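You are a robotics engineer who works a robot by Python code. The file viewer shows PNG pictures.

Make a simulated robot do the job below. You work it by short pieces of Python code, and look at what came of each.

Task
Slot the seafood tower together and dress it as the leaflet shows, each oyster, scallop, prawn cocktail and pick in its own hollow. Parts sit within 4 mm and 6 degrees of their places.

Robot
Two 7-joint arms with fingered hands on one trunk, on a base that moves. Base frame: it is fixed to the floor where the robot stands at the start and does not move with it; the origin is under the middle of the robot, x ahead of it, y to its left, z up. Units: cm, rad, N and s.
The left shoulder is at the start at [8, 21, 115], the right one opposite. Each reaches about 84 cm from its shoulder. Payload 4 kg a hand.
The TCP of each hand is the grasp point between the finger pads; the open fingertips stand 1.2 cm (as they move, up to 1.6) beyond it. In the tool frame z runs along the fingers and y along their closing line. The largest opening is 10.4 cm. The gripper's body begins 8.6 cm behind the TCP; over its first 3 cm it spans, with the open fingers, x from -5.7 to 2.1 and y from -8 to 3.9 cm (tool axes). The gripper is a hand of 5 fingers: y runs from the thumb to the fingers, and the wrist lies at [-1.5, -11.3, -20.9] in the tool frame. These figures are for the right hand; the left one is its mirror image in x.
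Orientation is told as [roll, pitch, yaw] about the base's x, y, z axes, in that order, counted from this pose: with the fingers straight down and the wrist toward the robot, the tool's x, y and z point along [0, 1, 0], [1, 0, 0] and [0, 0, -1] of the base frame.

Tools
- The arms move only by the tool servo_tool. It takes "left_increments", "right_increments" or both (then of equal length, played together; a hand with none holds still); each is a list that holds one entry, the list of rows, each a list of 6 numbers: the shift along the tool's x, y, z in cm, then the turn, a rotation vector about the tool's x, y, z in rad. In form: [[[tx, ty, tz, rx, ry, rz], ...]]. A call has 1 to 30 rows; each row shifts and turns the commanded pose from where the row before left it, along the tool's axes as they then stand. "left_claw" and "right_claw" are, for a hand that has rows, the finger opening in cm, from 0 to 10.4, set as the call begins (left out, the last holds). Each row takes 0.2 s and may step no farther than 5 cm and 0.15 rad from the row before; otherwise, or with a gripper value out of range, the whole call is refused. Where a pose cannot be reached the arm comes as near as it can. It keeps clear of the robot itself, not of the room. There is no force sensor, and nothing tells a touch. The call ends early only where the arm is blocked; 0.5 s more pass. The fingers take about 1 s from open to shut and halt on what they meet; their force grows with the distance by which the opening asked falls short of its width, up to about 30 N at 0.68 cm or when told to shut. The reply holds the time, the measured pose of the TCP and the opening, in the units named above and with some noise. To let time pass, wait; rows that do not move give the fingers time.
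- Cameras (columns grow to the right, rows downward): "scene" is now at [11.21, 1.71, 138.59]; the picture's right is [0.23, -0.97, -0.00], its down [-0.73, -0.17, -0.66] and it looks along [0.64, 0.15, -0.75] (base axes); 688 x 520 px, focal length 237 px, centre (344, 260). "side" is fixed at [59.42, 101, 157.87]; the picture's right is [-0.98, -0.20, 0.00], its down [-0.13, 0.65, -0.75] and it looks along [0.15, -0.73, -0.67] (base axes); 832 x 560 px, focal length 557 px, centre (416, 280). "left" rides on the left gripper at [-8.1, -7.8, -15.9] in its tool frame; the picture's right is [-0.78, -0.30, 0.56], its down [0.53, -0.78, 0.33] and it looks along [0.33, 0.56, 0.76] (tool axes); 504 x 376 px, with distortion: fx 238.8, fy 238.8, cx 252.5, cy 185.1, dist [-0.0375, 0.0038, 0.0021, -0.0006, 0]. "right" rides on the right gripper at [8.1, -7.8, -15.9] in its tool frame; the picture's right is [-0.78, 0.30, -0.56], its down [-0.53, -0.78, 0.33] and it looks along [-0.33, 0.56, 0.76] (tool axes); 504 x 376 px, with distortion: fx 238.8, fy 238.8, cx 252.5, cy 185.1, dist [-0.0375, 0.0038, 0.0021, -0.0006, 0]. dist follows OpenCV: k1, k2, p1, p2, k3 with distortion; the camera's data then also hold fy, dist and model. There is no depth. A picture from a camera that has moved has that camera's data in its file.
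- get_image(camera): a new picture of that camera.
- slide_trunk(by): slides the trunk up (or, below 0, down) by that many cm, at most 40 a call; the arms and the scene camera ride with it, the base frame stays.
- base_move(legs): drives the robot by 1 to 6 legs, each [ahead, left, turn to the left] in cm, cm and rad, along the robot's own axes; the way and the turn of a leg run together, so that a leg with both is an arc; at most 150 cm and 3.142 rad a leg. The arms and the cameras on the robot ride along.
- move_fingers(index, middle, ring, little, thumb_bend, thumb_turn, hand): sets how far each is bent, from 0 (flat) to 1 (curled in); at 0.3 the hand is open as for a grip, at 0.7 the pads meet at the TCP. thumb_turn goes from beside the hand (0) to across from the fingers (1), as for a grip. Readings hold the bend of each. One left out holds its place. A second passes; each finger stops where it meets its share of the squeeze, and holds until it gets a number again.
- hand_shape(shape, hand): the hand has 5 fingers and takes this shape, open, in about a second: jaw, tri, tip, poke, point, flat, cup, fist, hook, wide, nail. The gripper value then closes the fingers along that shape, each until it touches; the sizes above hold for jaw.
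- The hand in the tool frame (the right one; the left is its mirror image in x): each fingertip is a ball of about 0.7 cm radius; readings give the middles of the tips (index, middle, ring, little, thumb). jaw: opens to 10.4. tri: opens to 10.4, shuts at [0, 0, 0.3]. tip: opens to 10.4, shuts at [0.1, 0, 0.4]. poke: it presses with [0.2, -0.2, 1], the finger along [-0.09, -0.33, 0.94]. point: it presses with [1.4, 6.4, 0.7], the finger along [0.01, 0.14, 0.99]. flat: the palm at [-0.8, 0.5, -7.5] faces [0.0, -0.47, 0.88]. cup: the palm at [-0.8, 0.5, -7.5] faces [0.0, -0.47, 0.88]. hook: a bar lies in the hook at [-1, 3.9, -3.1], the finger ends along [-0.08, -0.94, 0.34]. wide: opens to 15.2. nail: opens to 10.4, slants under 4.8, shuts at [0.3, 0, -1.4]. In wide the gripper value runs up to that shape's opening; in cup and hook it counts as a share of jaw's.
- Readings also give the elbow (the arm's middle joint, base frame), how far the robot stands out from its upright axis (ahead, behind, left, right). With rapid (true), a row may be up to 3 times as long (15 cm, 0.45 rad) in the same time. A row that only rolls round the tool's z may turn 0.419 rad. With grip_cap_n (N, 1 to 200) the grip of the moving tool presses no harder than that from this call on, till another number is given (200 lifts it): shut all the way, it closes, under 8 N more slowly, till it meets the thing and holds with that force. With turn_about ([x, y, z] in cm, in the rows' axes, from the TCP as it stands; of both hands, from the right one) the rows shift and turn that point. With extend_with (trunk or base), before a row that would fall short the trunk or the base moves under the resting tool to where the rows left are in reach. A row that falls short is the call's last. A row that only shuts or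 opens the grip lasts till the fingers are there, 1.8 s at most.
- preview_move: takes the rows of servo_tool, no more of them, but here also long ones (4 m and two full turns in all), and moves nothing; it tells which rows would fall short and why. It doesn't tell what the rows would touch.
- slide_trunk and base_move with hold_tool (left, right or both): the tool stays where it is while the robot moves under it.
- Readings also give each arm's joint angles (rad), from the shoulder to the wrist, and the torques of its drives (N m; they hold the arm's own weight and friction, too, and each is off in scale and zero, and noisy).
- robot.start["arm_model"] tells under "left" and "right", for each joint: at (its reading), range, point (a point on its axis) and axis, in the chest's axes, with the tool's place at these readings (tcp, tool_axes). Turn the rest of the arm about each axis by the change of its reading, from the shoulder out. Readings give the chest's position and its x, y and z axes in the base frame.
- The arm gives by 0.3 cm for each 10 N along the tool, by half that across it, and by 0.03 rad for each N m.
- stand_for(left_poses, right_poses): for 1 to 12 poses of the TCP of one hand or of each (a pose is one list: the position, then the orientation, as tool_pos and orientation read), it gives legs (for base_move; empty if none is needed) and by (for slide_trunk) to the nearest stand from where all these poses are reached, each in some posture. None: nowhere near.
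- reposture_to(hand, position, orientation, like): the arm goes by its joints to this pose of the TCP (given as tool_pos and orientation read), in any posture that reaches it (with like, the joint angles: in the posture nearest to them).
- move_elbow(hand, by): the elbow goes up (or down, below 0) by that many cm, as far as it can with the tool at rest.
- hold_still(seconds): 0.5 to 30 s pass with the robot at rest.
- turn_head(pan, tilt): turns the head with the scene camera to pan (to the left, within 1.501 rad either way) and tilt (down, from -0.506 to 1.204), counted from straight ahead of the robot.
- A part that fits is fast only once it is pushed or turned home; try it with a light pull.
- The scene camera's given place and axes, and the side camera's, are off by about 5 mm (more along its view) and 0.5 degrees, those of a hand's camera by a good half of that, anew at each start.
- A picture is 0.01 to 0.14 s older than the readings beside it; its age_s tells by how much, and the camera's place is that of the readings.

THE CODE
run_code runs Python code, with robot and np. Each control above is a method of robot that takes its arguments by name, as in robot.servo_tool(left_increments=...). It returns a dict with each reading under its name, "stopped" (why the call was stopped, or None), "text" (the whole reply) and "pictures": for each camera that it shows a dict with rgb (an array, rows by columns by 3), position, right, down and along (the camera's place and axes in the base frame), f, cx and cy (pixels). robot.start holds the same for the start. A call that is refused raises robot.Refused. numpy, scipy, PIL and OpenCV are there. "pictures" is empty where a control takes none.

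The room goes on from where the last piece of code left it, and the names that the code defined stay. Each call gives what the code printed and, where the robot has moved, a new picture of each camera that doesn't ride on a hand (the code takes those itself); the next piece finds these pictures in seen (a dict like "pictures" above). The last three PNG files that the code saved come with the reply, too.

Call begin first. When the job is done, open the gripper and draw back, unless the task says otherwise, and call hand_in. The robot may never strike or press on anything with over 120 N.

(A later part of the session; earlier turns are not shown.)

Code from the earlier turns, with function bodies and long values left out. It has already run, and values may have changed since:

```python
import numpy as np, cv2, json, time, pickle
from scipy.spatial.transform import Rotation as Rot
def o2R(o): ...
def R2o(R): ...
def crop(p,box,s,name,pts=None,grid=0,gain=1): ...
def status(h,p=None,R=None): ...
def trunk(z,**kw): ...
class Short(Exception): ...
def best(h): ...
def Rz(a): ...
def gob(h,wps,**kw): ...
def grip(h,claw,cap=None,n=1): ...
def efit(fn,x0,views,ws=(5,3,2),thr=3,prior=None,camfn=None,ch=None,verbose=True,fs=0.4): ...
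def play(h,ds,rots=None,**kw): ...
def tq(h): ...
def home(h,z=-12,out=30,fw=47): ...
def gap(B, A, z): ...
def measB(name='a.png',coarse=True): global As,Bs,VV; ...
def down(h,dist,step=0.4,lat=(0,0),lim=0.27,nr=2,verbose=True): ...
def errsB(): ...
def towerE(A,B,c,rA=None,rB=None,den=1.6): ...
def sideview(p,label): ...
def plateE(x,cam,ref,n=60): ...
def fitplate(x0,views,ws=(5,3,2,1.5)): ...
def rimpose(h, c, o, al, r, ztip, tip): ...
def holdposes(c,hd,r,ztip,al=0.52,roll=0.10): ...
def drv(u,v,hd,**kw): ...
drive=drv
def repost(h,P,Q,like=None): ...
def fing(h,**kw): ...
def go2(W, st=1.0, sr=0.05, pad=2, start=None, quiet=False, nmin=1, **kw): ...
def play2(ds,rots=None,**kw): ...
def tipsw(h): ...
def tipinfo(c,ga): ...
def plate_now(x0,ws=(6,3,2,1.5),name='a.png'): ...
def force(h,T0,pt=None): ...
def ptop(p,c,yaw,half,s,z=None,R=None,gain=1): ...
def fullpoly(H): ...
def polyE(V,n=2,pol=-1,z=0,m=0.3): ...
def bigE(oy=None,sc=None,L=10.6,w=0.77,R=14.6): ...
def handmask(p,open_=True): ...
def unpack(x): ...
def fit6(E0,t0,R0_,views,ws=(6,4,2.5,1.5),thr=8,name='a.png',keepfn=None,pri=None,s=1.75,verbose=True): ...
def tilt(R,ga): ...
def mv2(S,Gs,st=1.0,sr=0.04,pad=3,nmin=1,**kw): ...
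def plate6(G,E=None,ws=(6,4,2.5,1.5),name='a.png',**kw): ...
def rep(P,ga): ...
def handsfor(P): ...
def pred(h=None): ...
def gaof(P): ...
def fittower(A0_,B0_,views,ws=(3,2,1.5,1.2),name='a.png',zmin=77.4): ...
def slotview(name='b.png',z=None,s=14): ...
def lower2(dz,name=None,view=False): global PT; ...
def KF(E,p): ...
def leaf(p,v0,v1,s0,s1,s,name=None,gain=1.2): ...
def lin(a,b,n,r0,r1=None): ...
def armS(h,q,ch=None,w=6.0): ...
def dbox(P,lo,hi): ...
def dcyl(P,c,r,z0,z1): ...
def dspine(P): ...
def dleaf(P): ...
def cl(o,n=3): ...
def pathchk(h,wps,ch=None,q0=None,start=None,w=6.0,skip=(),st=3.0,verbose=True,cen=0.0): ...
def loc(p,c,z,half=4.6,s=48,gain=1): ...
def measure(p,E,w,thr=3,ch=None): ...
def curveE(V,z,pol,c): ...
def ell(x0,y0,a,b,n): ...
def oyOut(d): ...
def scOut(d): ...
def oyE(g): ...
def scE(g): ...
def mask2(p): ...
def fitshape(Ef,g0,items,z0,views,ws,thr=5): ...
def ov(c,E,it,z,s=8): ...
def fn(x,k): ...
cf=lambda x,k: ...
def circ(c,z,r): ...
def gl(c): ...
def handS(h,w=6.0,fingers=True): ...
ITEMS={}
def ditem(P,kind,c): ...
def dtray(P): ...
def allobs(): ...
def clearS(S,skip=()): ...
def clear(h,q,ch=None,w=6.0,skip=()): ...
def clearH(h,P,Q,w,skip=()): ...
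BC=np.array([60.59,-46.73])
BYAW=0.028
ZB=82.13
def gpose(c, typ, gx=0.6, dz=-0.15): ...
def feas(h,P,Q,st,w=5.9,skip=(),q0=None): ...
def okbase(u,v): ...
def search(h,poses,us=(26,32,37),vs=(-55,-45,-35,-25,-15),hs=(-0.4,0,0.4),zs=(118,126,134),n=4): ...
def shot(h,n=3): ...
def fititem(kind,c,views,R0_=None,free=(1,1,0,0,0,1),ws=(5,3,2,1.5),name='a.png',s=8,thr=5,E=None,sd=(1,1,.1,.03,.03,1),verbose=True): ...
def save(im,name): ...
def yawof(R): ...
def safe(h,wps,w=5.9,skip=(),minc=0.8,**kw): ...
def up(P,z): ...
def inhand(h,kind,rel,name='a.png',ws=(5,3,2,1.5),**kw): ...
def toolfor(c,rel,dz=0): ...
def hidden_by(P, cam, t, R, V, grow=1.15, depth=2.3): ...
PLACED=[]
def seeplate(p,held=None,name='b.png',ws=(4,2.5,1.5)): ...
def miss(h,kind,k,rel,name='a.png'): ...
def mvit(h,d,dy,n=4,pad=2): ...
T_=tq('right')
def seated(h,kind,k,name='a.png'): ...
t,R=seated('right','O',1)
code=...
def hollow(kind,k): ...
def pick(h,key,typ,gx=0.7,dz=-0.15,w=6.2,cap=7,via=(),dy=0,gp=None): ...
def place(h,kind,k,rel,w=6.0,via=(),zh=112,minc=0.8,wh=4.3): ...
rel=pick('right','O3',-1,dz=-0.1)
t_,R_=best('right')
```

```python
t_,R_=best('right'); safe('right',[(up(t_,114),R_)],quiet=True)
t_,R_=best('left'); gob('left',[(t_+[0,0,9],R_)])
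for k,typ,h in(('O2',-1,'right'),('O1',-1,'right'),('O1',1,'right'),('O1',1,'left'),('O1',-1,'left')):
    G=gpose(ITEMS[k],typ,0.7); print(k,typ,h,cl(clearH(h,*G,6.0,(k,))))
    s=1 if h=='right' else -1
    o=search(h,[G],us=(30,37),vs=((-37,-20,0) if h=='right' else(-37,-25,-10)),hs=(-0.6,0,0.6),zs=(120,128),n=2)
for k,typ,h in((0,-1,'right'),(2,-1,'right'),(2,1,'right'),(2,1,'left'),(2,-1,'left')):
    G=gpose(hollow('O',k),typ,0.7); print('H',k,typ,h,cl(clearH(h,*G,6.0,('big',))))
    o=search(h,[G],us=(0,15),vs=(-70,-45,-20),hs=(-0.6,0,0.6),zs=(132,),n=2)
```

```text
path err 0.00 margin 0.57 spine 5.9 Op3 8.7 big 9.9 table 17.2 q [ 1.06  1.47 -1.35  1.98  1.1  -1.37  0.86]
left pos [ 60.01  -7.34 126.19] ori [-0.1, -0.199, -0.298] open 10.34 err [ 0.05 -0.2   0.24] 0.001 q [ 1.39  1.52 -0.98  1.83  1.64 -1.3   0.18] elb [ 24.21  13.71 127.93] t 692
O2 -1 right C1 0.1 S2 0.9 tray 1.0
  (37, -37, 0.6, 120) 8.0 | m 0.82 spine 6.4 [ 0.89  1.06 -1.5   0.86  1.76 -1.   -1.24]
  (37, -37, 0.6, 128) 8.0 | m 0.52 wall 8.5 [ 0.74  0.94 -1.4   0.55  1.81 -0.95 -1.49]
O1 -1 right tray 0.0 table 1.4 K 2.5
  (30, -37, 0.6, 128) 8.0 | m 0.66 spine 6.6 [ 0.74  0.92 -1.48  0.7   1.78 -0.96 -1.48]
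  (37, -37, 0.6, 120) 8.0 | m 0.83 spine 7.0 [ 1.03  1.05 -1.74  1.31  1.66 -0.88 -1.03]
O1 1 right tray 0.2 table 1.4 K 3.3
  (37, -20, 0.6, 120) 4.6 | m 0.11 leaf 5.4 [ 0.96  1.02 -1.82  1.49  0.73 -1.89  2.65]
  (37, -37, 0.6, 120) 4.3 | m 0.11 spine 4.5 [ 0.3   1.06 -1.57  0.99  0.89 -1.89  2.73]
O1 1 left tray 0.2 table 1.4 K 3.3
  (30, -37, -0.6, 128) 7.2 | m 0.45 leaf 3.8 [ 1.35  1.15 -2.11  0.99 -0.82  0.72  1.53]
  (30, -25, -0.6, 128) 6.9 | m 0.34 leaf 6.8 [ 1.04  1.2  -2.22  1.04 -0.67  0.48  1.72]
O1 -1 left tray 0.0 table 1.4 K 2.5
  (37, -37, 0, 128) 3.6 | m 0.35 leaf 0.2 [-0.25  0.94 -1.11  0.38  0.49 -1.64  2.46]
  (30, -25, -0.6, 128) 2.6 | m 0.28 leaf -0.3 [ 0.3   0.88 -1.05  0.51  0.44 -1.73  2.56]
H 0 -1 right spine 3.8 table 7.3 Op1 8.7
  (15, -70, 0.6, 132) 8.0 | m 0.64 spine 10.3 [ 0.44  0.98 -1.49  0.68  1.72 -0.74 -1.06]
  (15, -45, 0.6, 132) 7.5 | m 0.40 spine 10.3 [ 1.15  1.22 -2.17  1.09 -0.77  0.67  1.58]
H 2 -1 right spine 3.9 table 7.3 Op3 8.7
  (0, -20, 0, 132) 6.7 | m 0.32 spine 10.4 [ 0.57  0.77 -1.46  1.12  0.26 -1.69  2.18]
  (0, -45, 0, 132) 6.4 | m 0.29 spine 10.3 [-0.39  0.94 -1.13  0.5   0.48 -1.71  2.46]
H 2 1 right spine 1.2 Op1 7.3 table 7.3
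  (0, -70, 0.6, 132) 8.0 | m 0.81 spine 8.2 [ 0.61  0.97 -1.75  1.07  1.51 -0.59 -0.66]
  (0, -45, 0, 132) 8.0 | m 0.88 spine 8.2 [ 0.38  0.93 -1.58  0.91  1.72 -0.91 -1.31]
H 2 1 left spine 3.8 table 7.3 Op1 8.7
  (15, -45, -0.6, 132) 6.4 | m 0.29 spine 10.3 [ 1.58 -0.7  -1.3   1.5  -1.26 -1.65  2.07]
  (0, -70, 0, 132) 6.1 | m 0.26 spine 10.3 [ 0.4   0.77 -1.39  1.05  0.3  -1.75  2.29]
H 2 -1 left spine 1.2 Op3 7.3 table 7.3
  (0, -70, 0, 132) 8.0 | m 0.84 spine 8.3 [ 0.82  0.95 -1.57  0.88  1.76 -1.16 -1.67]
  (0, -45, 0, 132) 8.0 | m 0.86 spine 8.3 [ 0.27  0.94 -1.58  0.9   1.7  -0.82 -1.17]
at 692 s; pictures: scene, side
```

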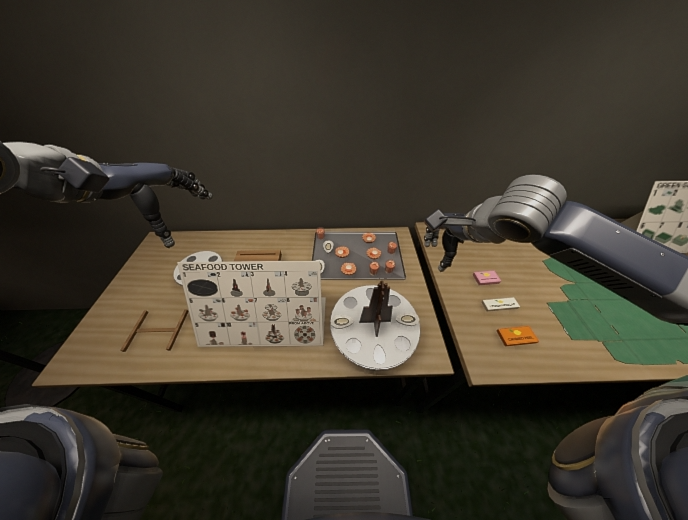

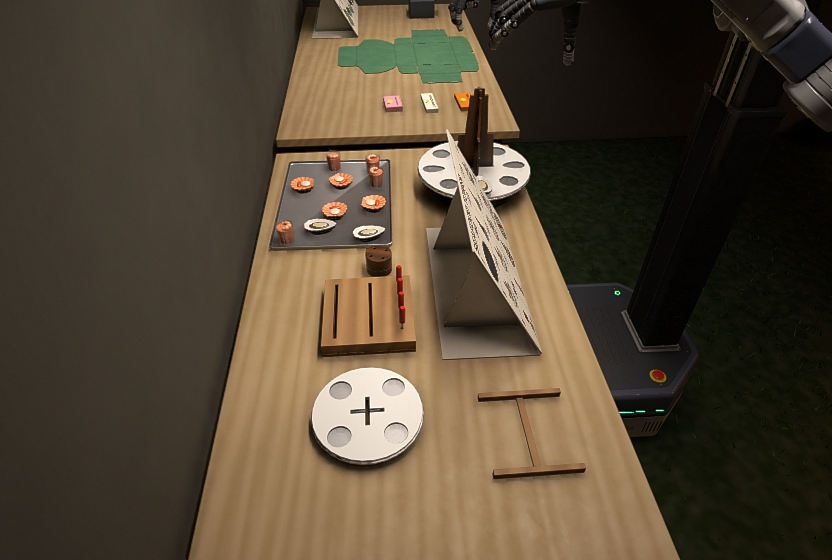

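```python
G=gpose(hollow('O',0),-1,0.7); o=search('right',[G,(up(G[0],110),G[1])],us=(18,26,34),vs=(-60,-48,-37),hs=(0.3,0.6),zs=(128,),n=4)
t_,R_=best('right'); safe('right',[(np.array([70,-52,115.]),o2R([0,0,0.6]))],quiet=True)
drive(36,-36,0.55); trunk(124); status('right')
rel=pick('right','O2',-1,dz=-0.2,w=6.0,via=[(np.array([92,-33,106.]),o2R([0,0,1.57]))],dy=0.1)
```

```text
(18, -60, 0.3, 128) 8.0 | m 0.86 spine 10.3 [ 0.36  1.03 -1.55  0.89  1.69 -0.82 -1.  ] | m 0.69 spine 26.8 [ 0.45  1.48 -1.33  1.23  1.75 -1.21 -0.58]
  (18, -60, 0.6, 128) 8.0 | m 0.82 spine 10.3 [ 0.93  1.03 -1.74  1.21  1.6  -0.76 -0.87] | m 0.69 spine 27.0 [ 0.96  1.48 -1.37  1.52  1.76 -1.19 -0.49]
  (18, -48, 0.3, 128) 8.0 | m 0.93 spine 10.3 [ 0.75  1.01 -1.64  1.1   1.69 -0.91 -1.15] | m 0.70 spine 26.4 [ 0.8   1.46 -1.34  1.41  1.85 -1.29 -0.73]
  (18, -48, 0.6, 128) 8.0 | m 0.55 spine 10.3 [ 1.31  1.   -1.79  1.34  1.65 -0.89 -1.13] | m 0.55 spine 26.3 [ 1.32  1.45 -1.35  1.65  1.88 -1.3  -0.71]
path err 0.00 margin 0.64 spine 13.0 leaf 22.7 Op3 29.7 big 31.0 q [ 0.77  1.5  -1.3   1.49  1.41 -1.19  0.11]
robot [ 36.2  -35.91   0.55 131.57]
robot [ 36.15 -35.92   0.55 123.93]
right pos [ 92.84 -19.04 107.28] ori [0.0, -0.005, 1.151] open 5.99 q [ 0.78  1.48 -1.32  1.52  1.39 -1.17  0.12] elb [ 82.11 -58.71 120.68] t 699
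grasp clear C1 0.1 S2 0.9 tray 0.9
path err 0.00 margin 0.63 C1 3.8 O2 4.6 S2 4.8 tray 5.8 q [ 0.79  1.03 -1.28  0.81  1.61 -1.12 -1.24]
fit n [85] mad [0.14]
O at [100.29 -29.88  77.5 ] yaw 0.016 pitch -0.000 roll 0.000 moved [0.02 0.03 0.  ]
fit n [84] mad [0.16]
O at [100.26 -29.86  77.5 ] yaw 0.017 pitch -0.000 roll 0.000 moved [-0.03  0.02  0.  ]
to go [ 0.04 -0.14 -2.06]
down to 77.25 [-0.08 -0.01 -0.09 -0.04] [ 0.41  0.36 -0.98 -0.01  0.03  0.02 -0.02]
fit n [76] mad [0.18]
O at [100.23 -29.92  77.5 ] yaw 0.015 pitch -0.000 roll 0.000 moved [-0.03 -0.05  0.  ]
item in tool [ 0.69 -0.08 -0.25]
right open 4.05 tips [[0.87, 2.69, 0.37], [-0.86, 2.72, 0.45], [-2.48, -0.7, -5.8], [-3.55, -0.76, -6.55], [-0.01, -2.81, 0.25]] bend [0.54, 0.55, 0.97, 0.99, 0.54, 1.0]
fit n [65] mad [0.14]
O at [100.26 -29.91  77.5 ] yaw -0.010 pitch -0.015 roll 0.008 moved [0.02 0.02 0.02]
  in tool [ 0.67 -0.06 -0.27] open 4.05
fit n [63] mad [0.12]
O at [100.36 -30.09  84.  ] yaw -0.006 pitch -0.012 roll 0.012 moved [-0.01 -0.09  0.03]
  in tool [ 0.68 -0.15 -0.3 ] open 3.95
at 712 s; pictures: scene, side, a.png
```

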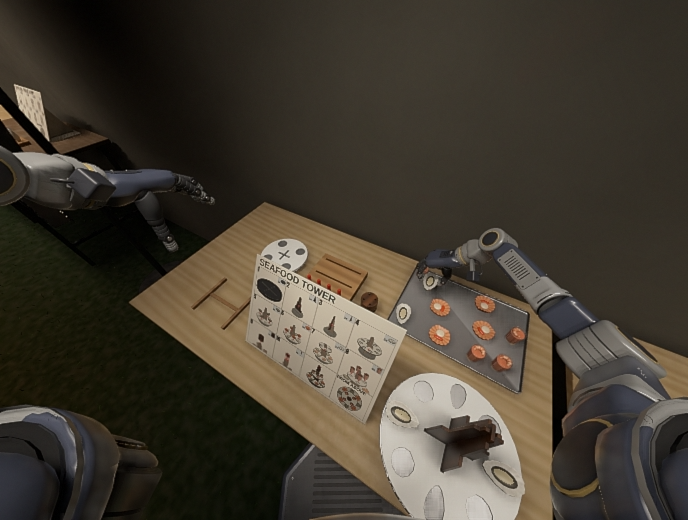

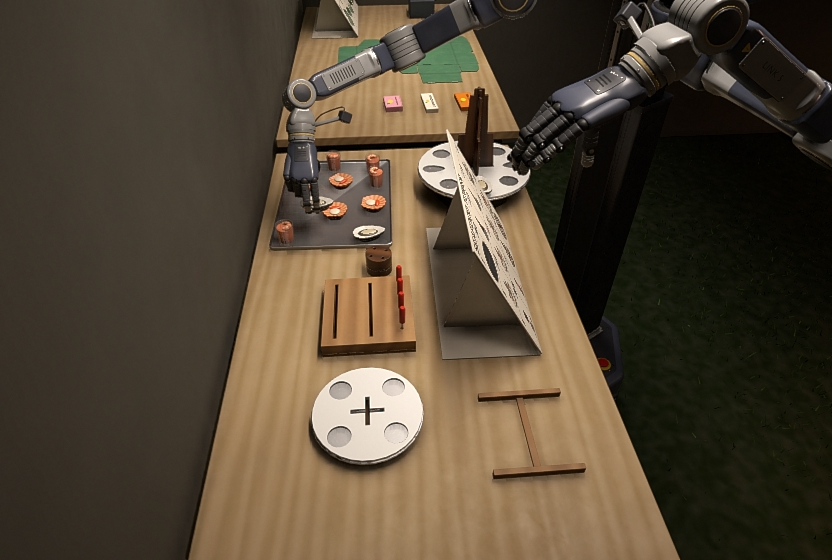

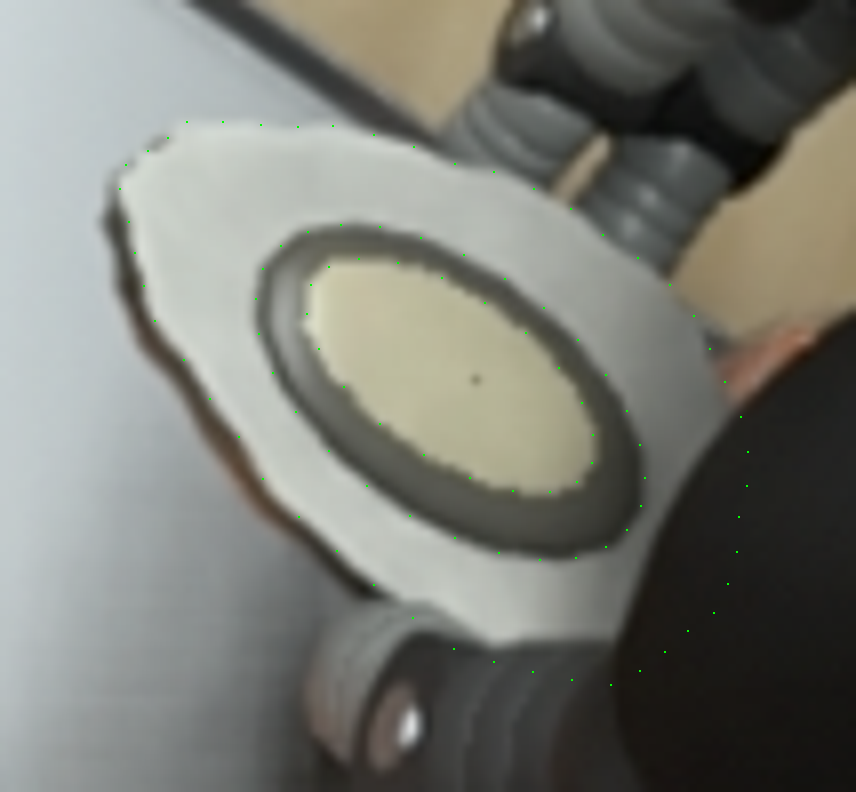

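```python
src=open('/workdir/g3.py').read()
src=src.replace("mvit(h,np.r_[d[:2]*0.5,d[2]+0.06],0,n=2)","gap=max(0.06,0.42-rel[0][2]+0.72+0.1-1.36); mvit(h,np.r_[d[:2]*0.5,d[2]+gap],0,n=2)").replace("if d[2]<-0.3: raise","if d[2]<-gap-0.22: raise")
open('/workdir/g3.py','w').write(src); exec(src)
t_,R_=best('right'); safe('right',[(np.array([98,-32,96.]),R_),(np.array([90,-34,110.]),R_)],w=4.2,pad=1,quiet=True)
trunk(130); drive(19,-50,0.3); status('right')
place('right','O',0,rel)
```

```text
path err 0.00 margin 0.56 C1 6.3 S2 7.8 spine 9.0 wall 9.0 q [ 1.17  1.43 -1.17  1.61  1.81 -1.44 -0.61]
robot [ 36.24 -35.94   0.55 130.2 ]
robot [ 18.99 -50.1    0.3  130.12]
right pos [ 71.47 -61.37 116.21] ori [-0.005, 0.004, 1.341] open 3.95 q [ 1.17  1.42 -1.16  1.63  1.8  -1.45 -0.59] elb [ 50.13 -91.68 125.26] t 720
path err 0.00 margin 0.58 spine 5.7 big 8.7 leaf 10.7 Op1 12.3 q [ 0.73  1.02 -1.46  1.26  1.52 -1.09 -0.95]
path err 0.00 margin 0.96 big 3.1 spine 4.0 Op1 9.7 table 10.3 q [ 0.7   0.93 -1.48  1.14  1.5  -1.02 -1.06]
right pos [ 71.79 -46.18  86.37] ori [0.006, 0.016, 1.623] open 4.01 err [-0.09  0.07 -0.01] 0.001 q [ 0.71  0.94 -1.51  1.15  1.52 -1.   -1.06] elb [ 53.81 -79.22 112.55] t 724
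fit n [52] mad [0.11]
O at [ 71.2  -46.43  86.74] yaw 0.005 pitch -0.028 roll -0.001 moved [ 0.03 -0.    0.02]
  in tool [ 0.64 -0.16 -0.32] open 4.01
plate seen at [-0.11 -0.05  0.  ] yaw -0.004 n 60 mad 0.21
  to go [-0.1  -0.09 -3.24] dyaw 0.019
fit n [58] mad [0.12]
O at [ 71.25 -46.51  84.68] yaw 0.028 pitch -0.018 roll 0.001 moved [ 0.01  0.   -0.01]
  in tool [ 0.64 -0.15 -0.31] open 4.01
plate seen at [-0.1  -0.04 -0.03] yaw -0.004 n 50 mad 0.18
  to go [-0.14 -0.01 -1.22] dyaw -0.004
fit n [59] mad [0.1]
O at [ 71.06 -46.5   83.94] yaw 0.048 pitch -0.004 roll 0.008 moved [-0.   -0.02 -0.03]
  in tool [ 0.64 -0.18 -0.28] open 3.94
plate seen at [-0.14 -0.01 -0.01] yaw -0.003 n 47 mad 0.23
  to go [ 0.02  0.01 -0.45] dyaw -0.024
  dtq [ 0.17  0.4   0.18  0.13  0.07 -0.03  0.05]
fit n [59] mad [0.1]
O at [ 71.13 -46.52  83.64] yaw 0.049 pitch -0.004 roll 0.008 moved [ 0.01  0.01 -0.01]
  in tool [ 0.63 -0.17 -0.27] open 3.94
plate seen at [-0.08 -0.05 -0.01] yaw -0.003 n 46 mad 0.21
  to go [ 0.01 -0.   -0.16] dyaw -0.024
  dtq [ 0.42  0.78 -0.25 -0.13 -0.01 -0.01 -0.02]
right open 6.04 tips [[0.89, 3.69, 0.39], [-0.83, 3.66, 0.39], [-2.51, -0.65, -5.57], [-3.61, -0.78, -6.16], [-0.08, -3.75, 0.33]] bend [0.47, 0.47, 0.95, 0.97, 0.47, 1.0]
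fit n [66] mad [0.09]
O at [ 71.17 -46.47  83.45] yaw 0.028 pitch -0.039 roll 0.016 moved [-0.04 -0.04  0.16]
plate seen at [-0.07 -0.    0.03] yaw -0.003 n 60 mad 0.21
SEAT radial 10.65 tang -0.01 height 1.28 | yaw 0.003 pitch -0.038 roll 0.017
at 732 s; pictures: scene, side, a.png, b.png
```

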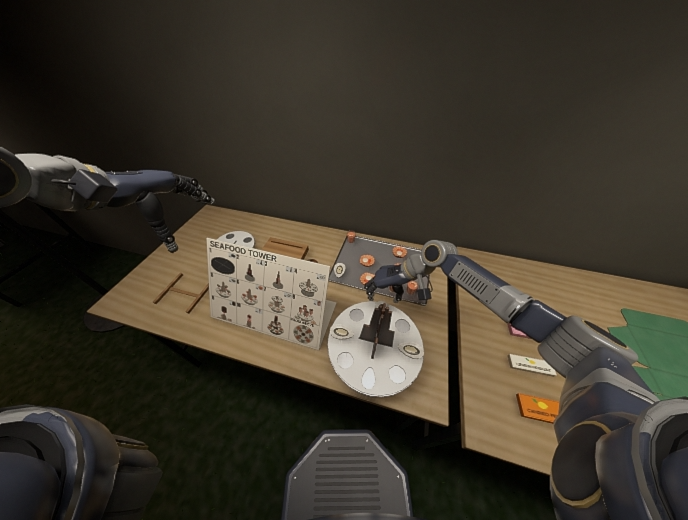

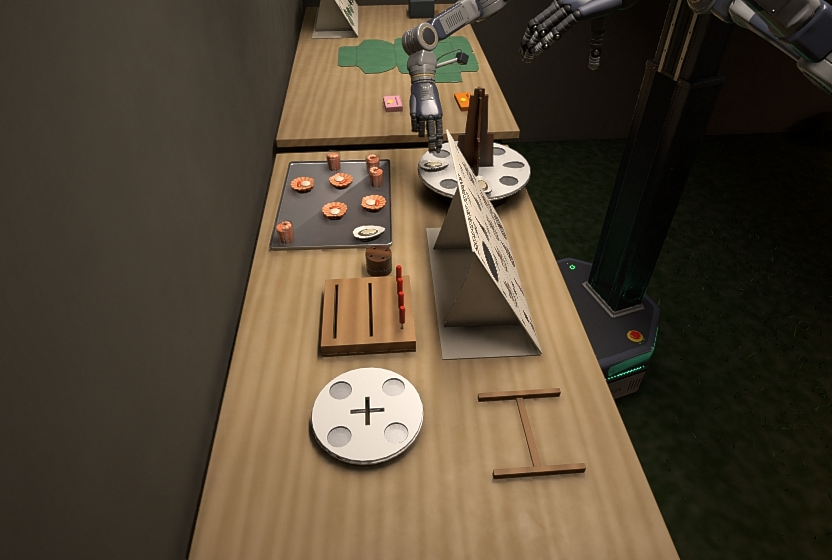

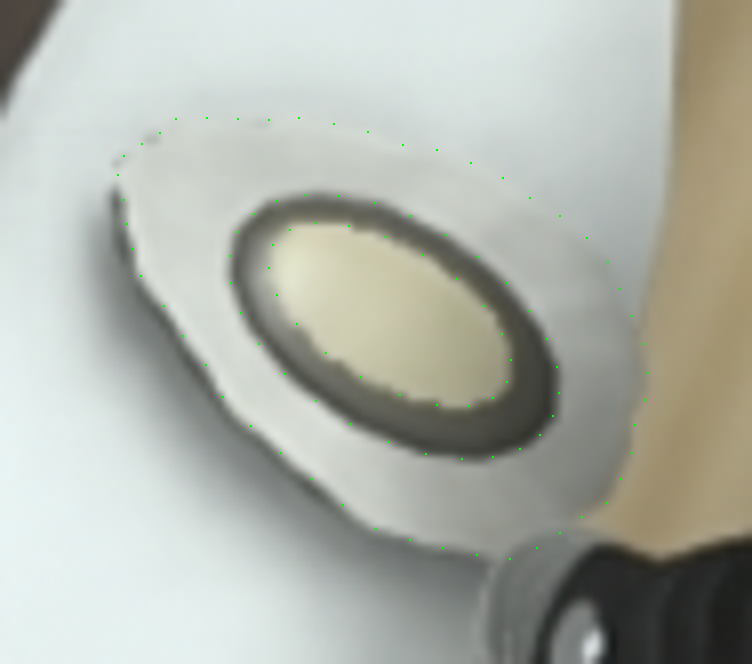

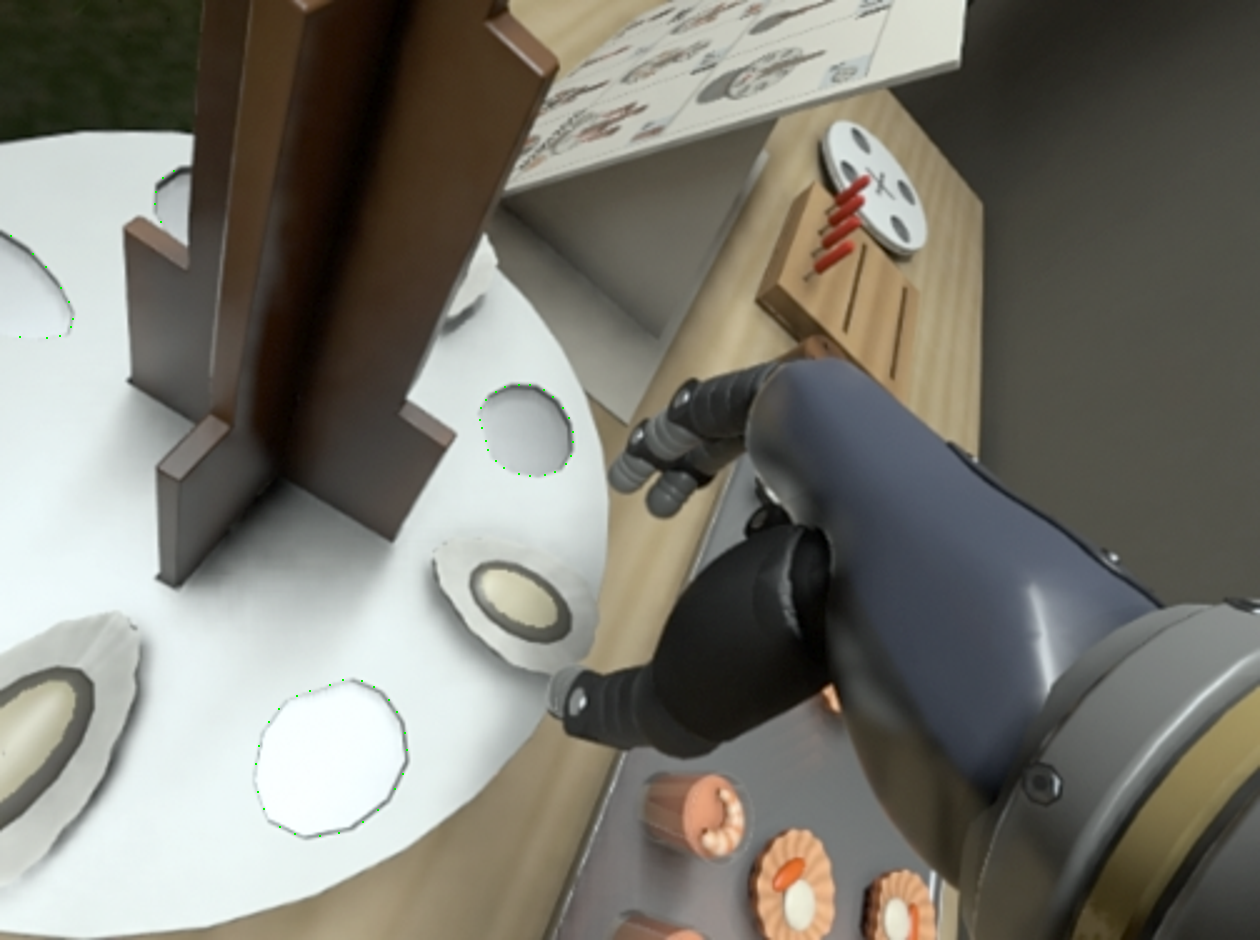

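```python
t_,R_=best('right'); safe('right',[(up(t_,112),R_)],quiet=True)
drive(34,-36,0.55); trunk(125); status('right')
rel=pick('right','O1',-1,dz=-0.05,w=6.1,via=[(np.array([89,-28,108.]),o2R([0,0,1.75]))])
```

```text
path err 0.00 margin 0.63 spine 6.0 Op0 8.1 big 9.3 leaf 10.1 q [ 0.71  1.39 -1.24  1.4   1.73 -1.38 -0.69]
robot [ 33.71 -36.04   0.56 130.24]
robot [ 33.57 -36.09   0.56 125.18]
right pos [ 83.62 -19.17 106.78] ori [0.006, 0.018, 1.899] open 6.03 q [ 0.72  1.39 -1.25  1.43  1.74 -1.36 -0.68] elb [ 79.86 -56.63 119.29] t 739
grasp clear tray 0.1 table 1.5 K 2.4
path err 0.00 margin 0.60 O1 4.6 K 4.8 tray 5.5 table 7.0 q [ 0.9   0.93 -1.44  1.14  1.52 -1.09 -1.14]
fit n [83] mad [0.16]
O at [ 88.48 -26.34  77.5 ] yaw 0.192 pitch -0.000 roll 0.000 moved [0.07 0.03 0.  ]
fit n [84] mad [0.2]
O at [ 88.4  -26.33  77.5 ] yaw 0.195 pitch -0.000 roll 0.000 moved [-0.07  0.01  0.  ]
to go [ 0.02 -0.05 -2.1 ]
down to 77.48 [ 0.03  0.07 -0.    0.03] [-0.12  0.4  -0.52 -0.02  0.09 -0.08 -0.03]
fit n [76] mad [0.16]
O at [ 88.45 -26.4   77.5 ] yaw 0.192 pitch -0.000 roll 0.000 moved [ 0.04 -0.07  0.  ]
item in tool [ 0.78  0.01 -0.01]
right open 3.87 tips [[0.93, 2.53, 0.45], [-0.82, 2.57, 0.34], [-2.5, -0.74, -6.09], [-3.59, -0.87, -6.7], [0.0, -3.01, 0.36]] bend [0.56, 0.56, 0.99, 1.0, 0.54, 1.0]
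fit n [69] mad [0.12]
O at [ 88.52 -26.66  77.47] yaw 0.188 pitch -0.021 roll 0.009 moved [ 0.06 -0.27 -0.03]
  in tool [ 0.77 -0.26  0.01] open 3.87
fit n [68] mad [0.08]
O at [ 88.39 -26.57  83.81] yaw 0.165 pitch -0.044 roll 0.008 moved [0.   0.04 0.02]
  in tool [ 0.76 -0.22 -0.  ] open 4.02
at 752 s; pictures: scene, side, a.png
```

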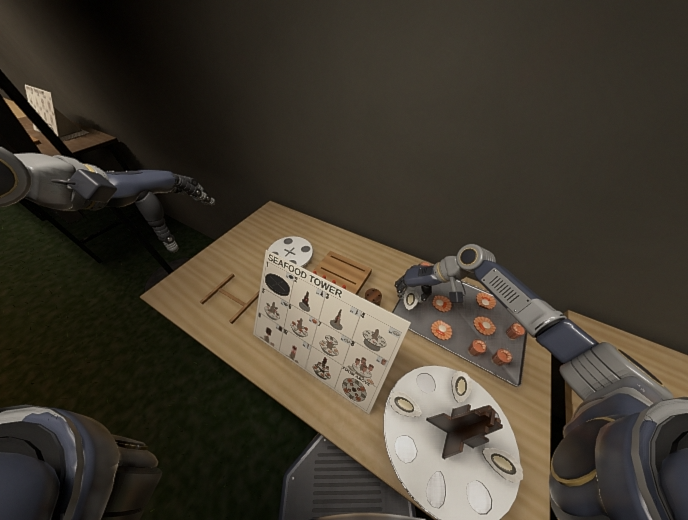

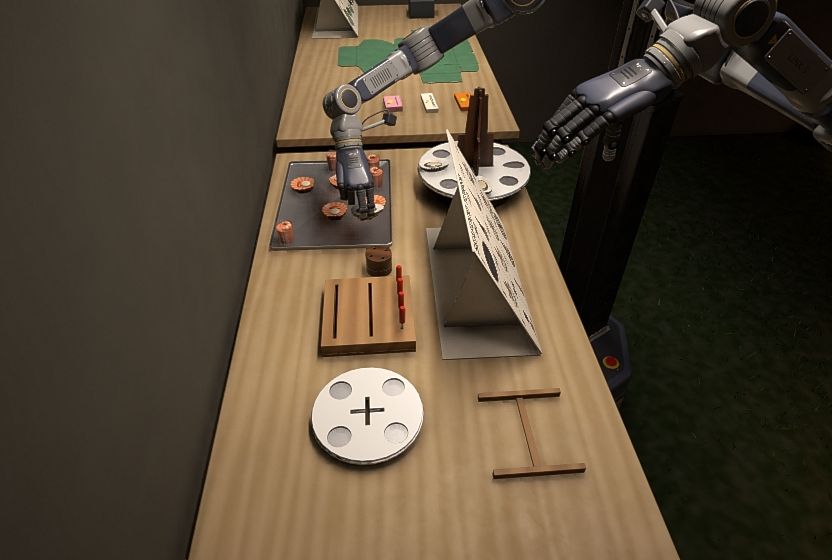

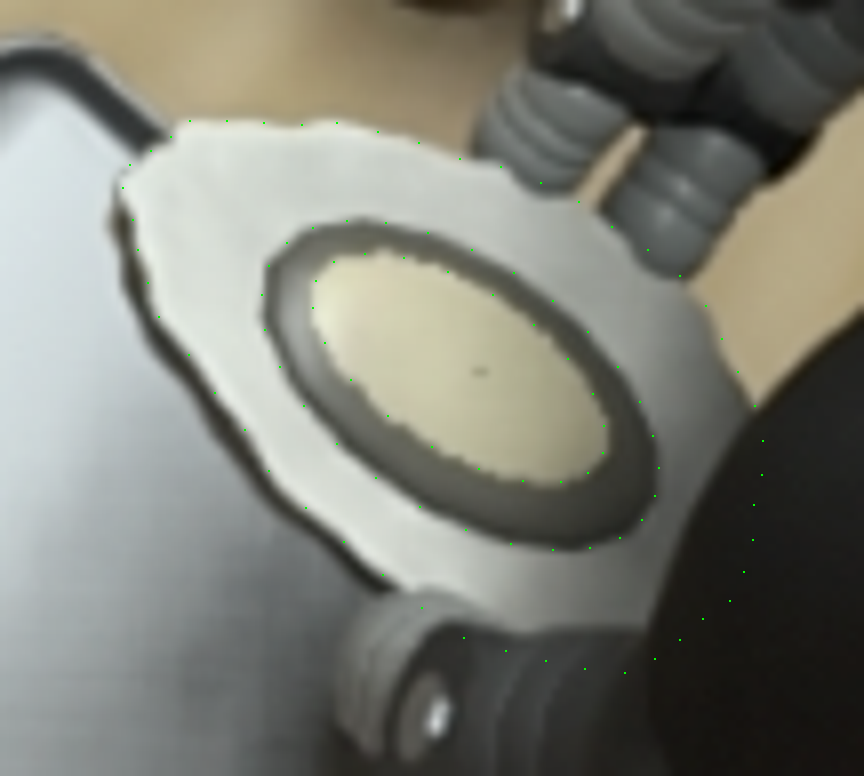

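```python
G=toolfor(hollow('O',2),rel)
o=search('right',[G,(up(G[0],96),G[1])],us=(-8,0,8),vs=(-35,-20,-5),hs=(-0.5,-0.2,0.1),zs=(134,142),n=6)
```

```text
(-8, -5, 0.1, 134) 8.0 | m 0.70 spine 11.0 [ 0.78  0.89 -1.43  0.73  0.31 -1.26  1.91] | m 0.46 spine 16.6 [ 0.94  1.12 -1.54  1.11  0.52 -1.55  1.89]
  (0, -5, 0.1, 142) 8.0 | m 0.77 spine 11.0 [ 0.98  0.65 -1.47  0.81  0.06 -1.15  1.98] | m 0.51 spine 16.6 [ 1.2   0.83 -1.61  1.28  0.22 -1.5   1.91]
  (8, -5, -0.5, 142) 8.0 | m 0.50 spine 11.0 [ 0.07  0.75 -1.37  0.54  0.2  -1.09  2.01] | m 0.53 spine 16.6 [ 0.36  0.88 -1.49  1.08  0.28 -1.47  1.93]
  (8, -5, -0.2, 142) 8.0 | m 0.80 spine 11.0 [ 0.75  0.59 -1.48  0.91 -0.02 -1.21  1.99] | m 0.45 spine 16.6 [ 0.94  0.77 -1.62  1.37  0.16 -1.56  1.92]
  (0, -5, -0.2, 134) 7.5 | m 0.68 spine 11.0 [ 0.53  0.84 -1.44  0.86  0.25 -1.33  1.94] | m 0.40 spine 16.6 [ 0.67  1.11 -1.57  1.21  0.51 -1.6   1.95]
  (0, -5, -0.2, 142) 7.4 | m 0.39 spine 11.0 [ 0.29  0.79 -1.37  0.43  0.27 -1.05  2.  ] | m 0.56 spine 16.6 [ 0.6   0.91 -1.48  1.02  0.31 -1.45  1.93]
at 752 s; pictures: none, as the robot has not moved
```

```python
t_,R_=best('right'); safe('right',[(up(t_,100),R_),(np.array([90,-34,109.]),o2R([0,0,1.1])),(np.array([90,-34,109.]),o2R([0,0,0.5]))],w=4.2,pad=1,quiet=True)
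trunk(141); drive(4,-5,-0.15); status('right'); rel=inhand('right','O',rel,name=None)
G=toolfor(hollow('O',2),rel); print(R2o(G[1]))
via=[(np.array([47,-48,112.]),o2R([0,0,-0.5])),(np.array([47,-48,104.]),o2R([0,0,-1.1]))]
place('right','O',2,rel,via=via,zh=98)
```

```text
path err 0.00 margin 0.63 K 7.8 spine 8.5 tray 9.1 table 10.6 q [ 1.19  1.49 -1.32  1.91  1.14 -1.36  0.76]
robot [ 33.73 -36.11   0.56 140.97]
robot [  4.14  -4.6   -0.16 141.21]
right pos [ 47.84 -39.9  125.29] ori [0.0, -0.005, -0.215] open 3.88 q [ 1.19  1.48 -1.31  1.94  1.13 -1.37  0.76] elb [ 12.54 -56.19 137.76] t 764
fit n [66] mad [0.11]
O at [ 47.73 -39.18 125.27] yaw -1.781 pitch -0.053 roll 0.007 moved [-0.06 -0.07  0.01]
  in tool [ 0.68 -0.26 -0.01] open 3.88
[ 0.05  0.   -1.55]
path err 0.00 margin 0.41 spine 5.8 big 8.7 Op3 12.4 Op1 13.2 q [ 0.8   0.74 -1.47  1.13  0.12 -1.45  1.92]
path err 0.00 margin 0.63 big 3.3 spine 4.3 Op3 9.9 table 10.6 q [ 0.71  0.71 -1.48  0.93  0.11 -1.3   1.99]
right pos [ 49.21 -47.35  86.64] ori [0.058, 0.001, -1.548] open 3.99 err [-0.08 -0.05  0.  ] 0.005 q [ 0.74  0.73 -1.55  0.96  0.15 -1.3   2.03] elb [ 19.16 -43.37 118.68] t 769
fit n [61] mad [0.1]
O at [ 49.98 -47.18  86.62] yaw -3.139 pitch -0.006 roll 0.007 moved [ 0.03 -0.05 -0.02]
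  in tool [ 0.71 -0.22  0.01] open 3.99
plate seen at [0.02 0.05 0.02] yaw -0.001 n 43 mad 0.21
  to go [ 0.01  0.22 -3.11] dyaw 0.024
fit n [59] mad [0.1]
O at [ 50.01 -46.99  84.73] yaw -3.119 pitch -0.009 roll 0.008 moved [-0.   -0.   -0.01]
  in tool [ 0.71 -0.21  0.02] open 3.99
plate seen at [-0.01  0.11 -0.01] yaw -0.002 n 33 mad 0.19
  to go [-0.06  0.09 -1.25] dyaw 0.004
fit n [60] mad [0.1]
O at [ 49.91 -46.93  83.86] yaw -3.121 pitch -0.017 roll 0.017 moved [-0.02 -0.02 -0.04]
  in tool [ 0.69 -0.19  0.06] open 3.99
plate seen at [-0.06  0.04  0.02] yaw -0.002 n 34 mad 0.17
  to go [ 0.   -0.04 -0.34] dyaw 0.005
  dtq [-0.27  0.98 -0.12 -0.06  0.08  0.03 -0.02]
fit n [58] mad [0.11]
O at [ 49.9  -47.01  83.55] yaw -3.121 pitch -0.016 roll 0.017 moved [-0.   -0.   -0.01]
  in tool [ 0.68 -0.19  0.07] open 3.99
plate seen at [-0.05  0.11  0.02] yaw -0.001 n 34 mad 0.16
  to go [ 0.01  0.11 -0.04] dyaw 0.006
  dtq [-0.51  0.48 -0.29  0.21  0.08  0.07  0.02]
right open 6.1 tips [[0.85, 3.74, 0.43], [-0.93, 3.66, 0.46], [-2.45, -0.73, -5.57], [-3.63, -0.83, -6.21], [-0.12, -3.79, 0.35]] bend [0.47, 0.47, 0.95, 0.97, 0.46, 1.0]
fit n [67] mad [0.06]
O at [ 49.9  -46.94  83.45] yaw -3.109 pitch -0.028 roll 0.000 moved [-0.06  0.09  0.16]
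plate seen at [-0.08  0.06  0.  ] yaw -0.004 n 38 mad 0.29
SEAT radial 10.61 tang 0.01 height 1.31 | yaw 0.009 pitch -0.028 roll 0.001
at 777 s; pictures: scene, side, a.png, b.png
```

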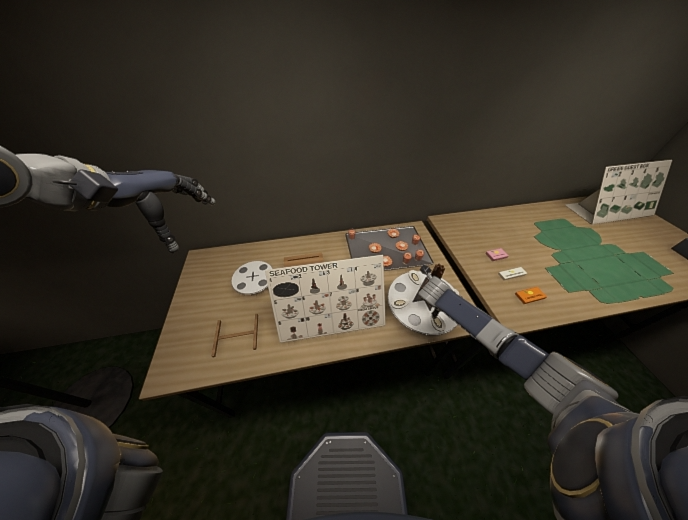

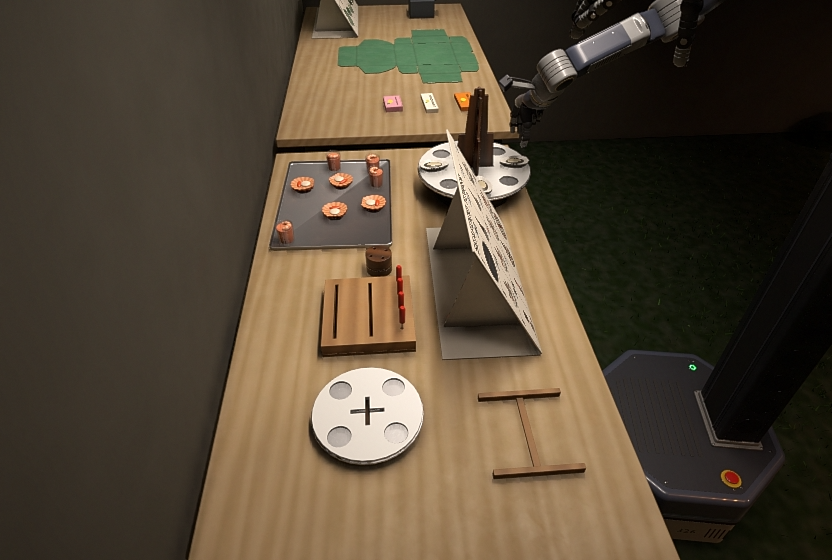

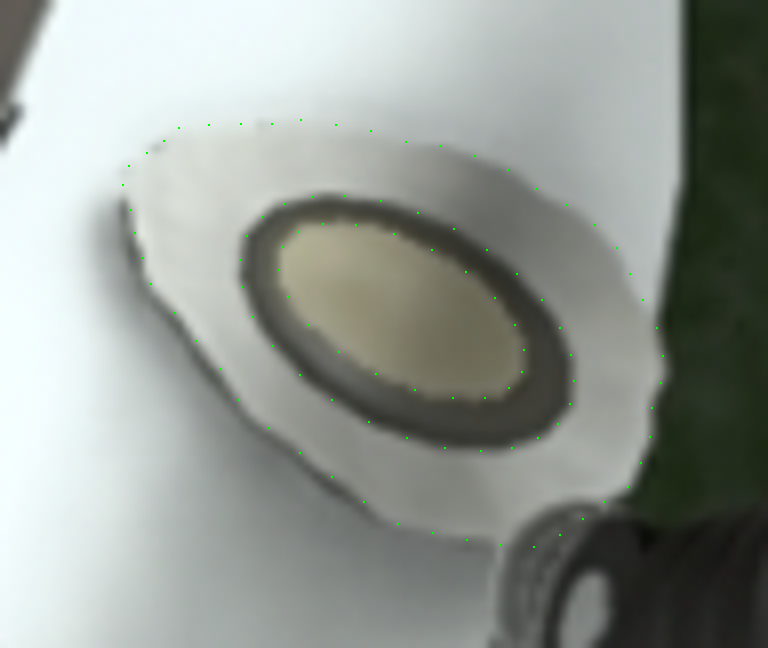

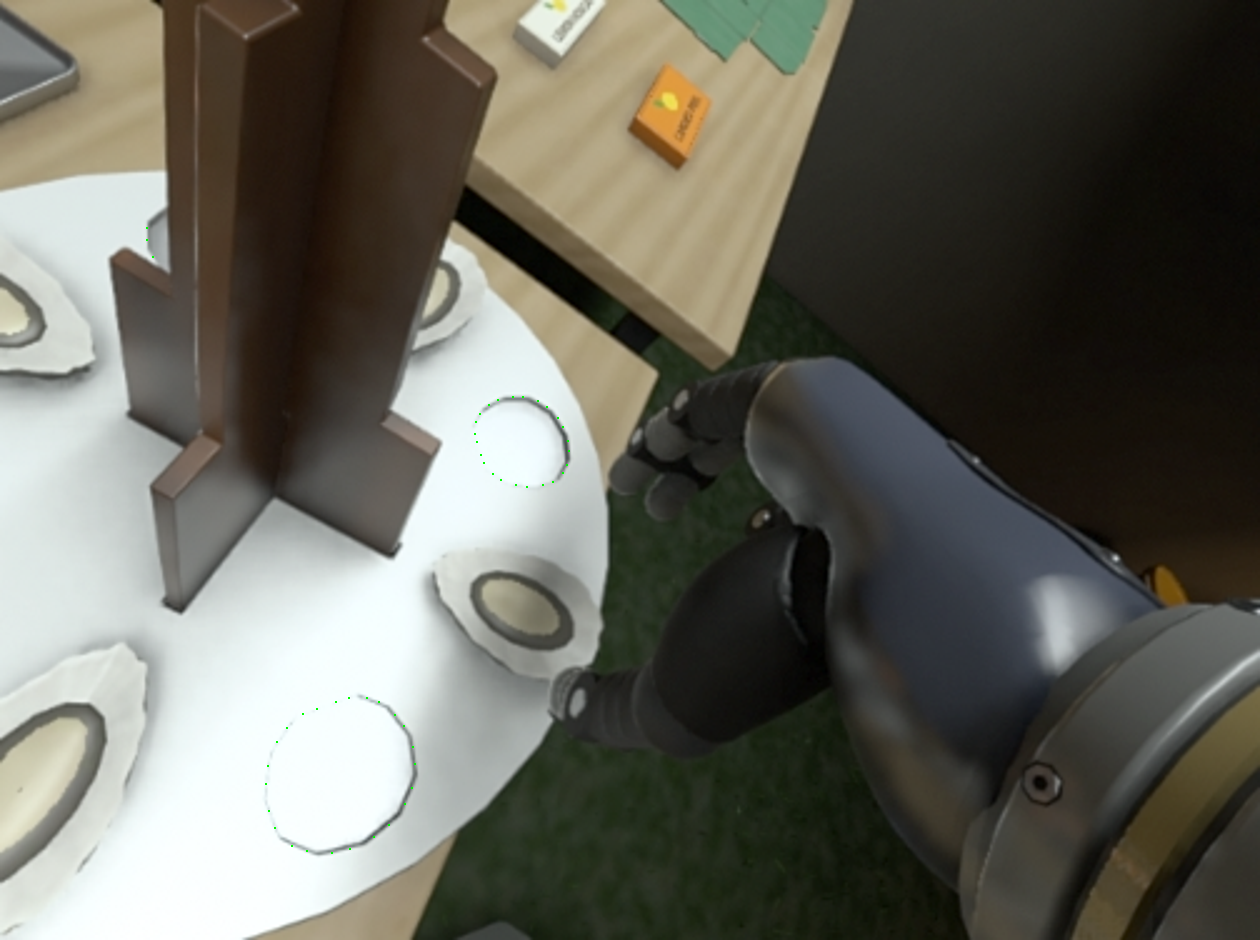

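```python
t_,R_=best('right'); safe('right',[(up(t_,99),R_),(np.array([45,-48,108.]),o2R([0,0,-0.9])),(np.array([47,-42,120.]),o2R([0,0,-0.1]))],quiet=True)
def spose(c,al,dz=-0.12):
    # al: direction of the fingers' side, counted from the item's x
    return np.array([c[0]+0.05*np.cos(c[3]),c[1]+0.05*np.sin(c[3]),c[2]+dz]),o2R([0,0,c[3]+al])
als=np.radians([-180,-135,-110,-90,-70,-45,0,45,70,90,110,135])
wrap=lambda a:(a+np.pi)%(2*np.pi)-np.pi
for k in range(4):
    c=hollow('S',k); print('H',k)
    for al in als:
        o=clearH('right',*spose(c,al),7.2,('big',))
        if min(o.values())>-0.1: print('   al %4.0f psi %4.0f'%(np.degrees(al),np.degrees(wrap(c[3]+al))),cl(o,3))
for k in('S1','S2','S3','S4'):
    c=ITEMS[k]; print(k)
    for al in als:
        ps=np.degrees(wrap(c[3]+al))
        if -50<ps<125: print('   al %4.0f psi %4.0f'%(np.degrees(al),ps),cl(clearH('right',*spose(c,al),7.6,(k,'table')),3))
```

```text
path err 0.00 margin 0.38 spine 6.2 Op2 8.5 big 9.7 Op3 12.8 q [ 1.3   1.33 -1.4   1.91  1.08 -1.24  0.52]
H 0
   al  -70 psi  -23 Op1 0.7 Op0 1.8 spine 2.1
   al   70 psi  117 Op0 0.7 spine 0.7 Op1 1.8
   al   90 psi  137 Op1 0.6 Op0 1.4 leaf 3.7
   al  110 psi  157 Op1 0.3 Op0 2.7 leaf 3.1
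   al  135 psi -178 Op1 0.3 spine 1.7 leaf 3.3
H 1
   al -180 psi  -43 spine 1.7 Op1 2.9 Op2 2.9
   al -135 psi    2 Op1 0.3 spine 1.6 Op2 4.4
   al -110 psi   27 Op1 0.3 spine 1.7 Op2 2.7
   al  -90 psi   47 Op1 0.6 Op2 1.4 spine 1.9
   al  -70 psi   67 Op2 0.7 Op1 1.8 spine 2.1
   al   70 psi -153 Op1 0.7 spine 0.7 Op2 1.8
   al   90 psi -133 Op2 0.6 Op1 1.4 spine 3.9
   al  110 psi -113 Op2 0.3 Op1 2.7 spine 3.7
   al  135 psi  -88 Op2 0.3 spine 1.7 Op1 4.6
H 2
   al -180 psi   47 spine 1.7 Op2 2.9 Op3 2.9
   al -135 psi   92 Op2 0.3 spine 1.6 Op3 4.4
   al -110 psi  117 Op2 0.3 spine 1.7 Op3 2.7
   al  -90 psi  137 Op2 0.6 Op3 1.4 spine 1.8
   al  -70 psi  157 Op3 0.7 Op2 1.8 spine 2.1
   al   70 psi  -63 Op2 0.7 spine 0.7 Op3 1.8
   al   90 psi  -43 Op3 0.6 Op2 1.4 spine 3.9
   al  110 psi  -23 Op3 0.3 Op2 2.7 spine 3.7
   al  135 psi    2 Op3 0.3 spine 1.7 Op2 4.6
H 3
   al -180 psi  137 spine 1.6 Op3 2.9 Op0 2.9
   al -135 psi -178 Op3 0.3 spine 1.6 Op0 4.4
   al -110 psi -153 Op3 0.3 spine 1.7 Op0 2.7
   al  -90 psi -133 Op3 0.6 Op0 1.4 spine 1.9
   al  -70 psi -113 Op0 0.7 Op3 1.8 spine 2.1
   al   70 psi   27 Op3 0.7 spine 0.7 Op0 1.8
   al   90 psi   47 Op0 0.6 Op3 1.4 spine 3.9
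   al  110 psi   67 Op0 0.3 Op3 2.7 spine 3.7
   al  135 psi   92 Op0 0.3 spine 1.7 Op3 4.6
S1
   al -180 psi   -6 tray 0.1 S2 1.2 C4 3.4
   al -135 psi   39 tray -0.0 S2 1.4 C4 4.6
   al -110 psi   64 tray 0.9 C4 2.9 S2 3.2
   al  -90 psi   84 tray 1.0 C4 2.2 S2 3.7
   al  -70 psi  104 tray 0.8 C4 2.6 S2 4.5
S2
   al -180 psi   92 tray 1.0 S4 4.9 S1 6.4
   al   45 psi  -43 tray 1.0 S1 4.7 S4 5.8
   al   70 psi  -18 tray 1.0 S1 2.7 S4 6.2
   al   90 psi    2 tray 1.0 S1 1.6 S3 7.2
   al  110 psi   22 tray 1.0 S1 1.5 C1 6.4
   al  135 psi   47 tray 1.0 S1 2.7 C1 6.2
S3
   al  -45 psi  -43 tray -0.1 wall 4.0 S4 4.3
   al    0 psi    2 tray -0.1 S4 1.7 wall 2.9
   al   45 psi   47 tray -0.1 wall 3.4 S4 3.5
   al   70 psi   72 tray 1.0 wall 3.5 C2 4.7
   al   90 psi   92 tray 1.0 wall 3.4 C2 6.1
   al  110 psi  112 wall -0.3 tray 1.0 S4 5.6
S4
   al -180 psi  -44 C2 0.8 tray 1.0 C4 3.1
   al -135 psi    1 tray 1.0 C4 1.1 S3 1.2
   al -110 psi   26 tray 1.0 S3 1.4 C3 2.1
   al  -90 psi   46 tray 1.0 C3 2.2 S3 2.6
   al  -70 psi   66 tray 1.0 C2 2.7 C3 3.4
   al  -45 psi   91 C2 0.8 tray 1.0 S3 4.3
at 781 s; pictures: scene, side
```

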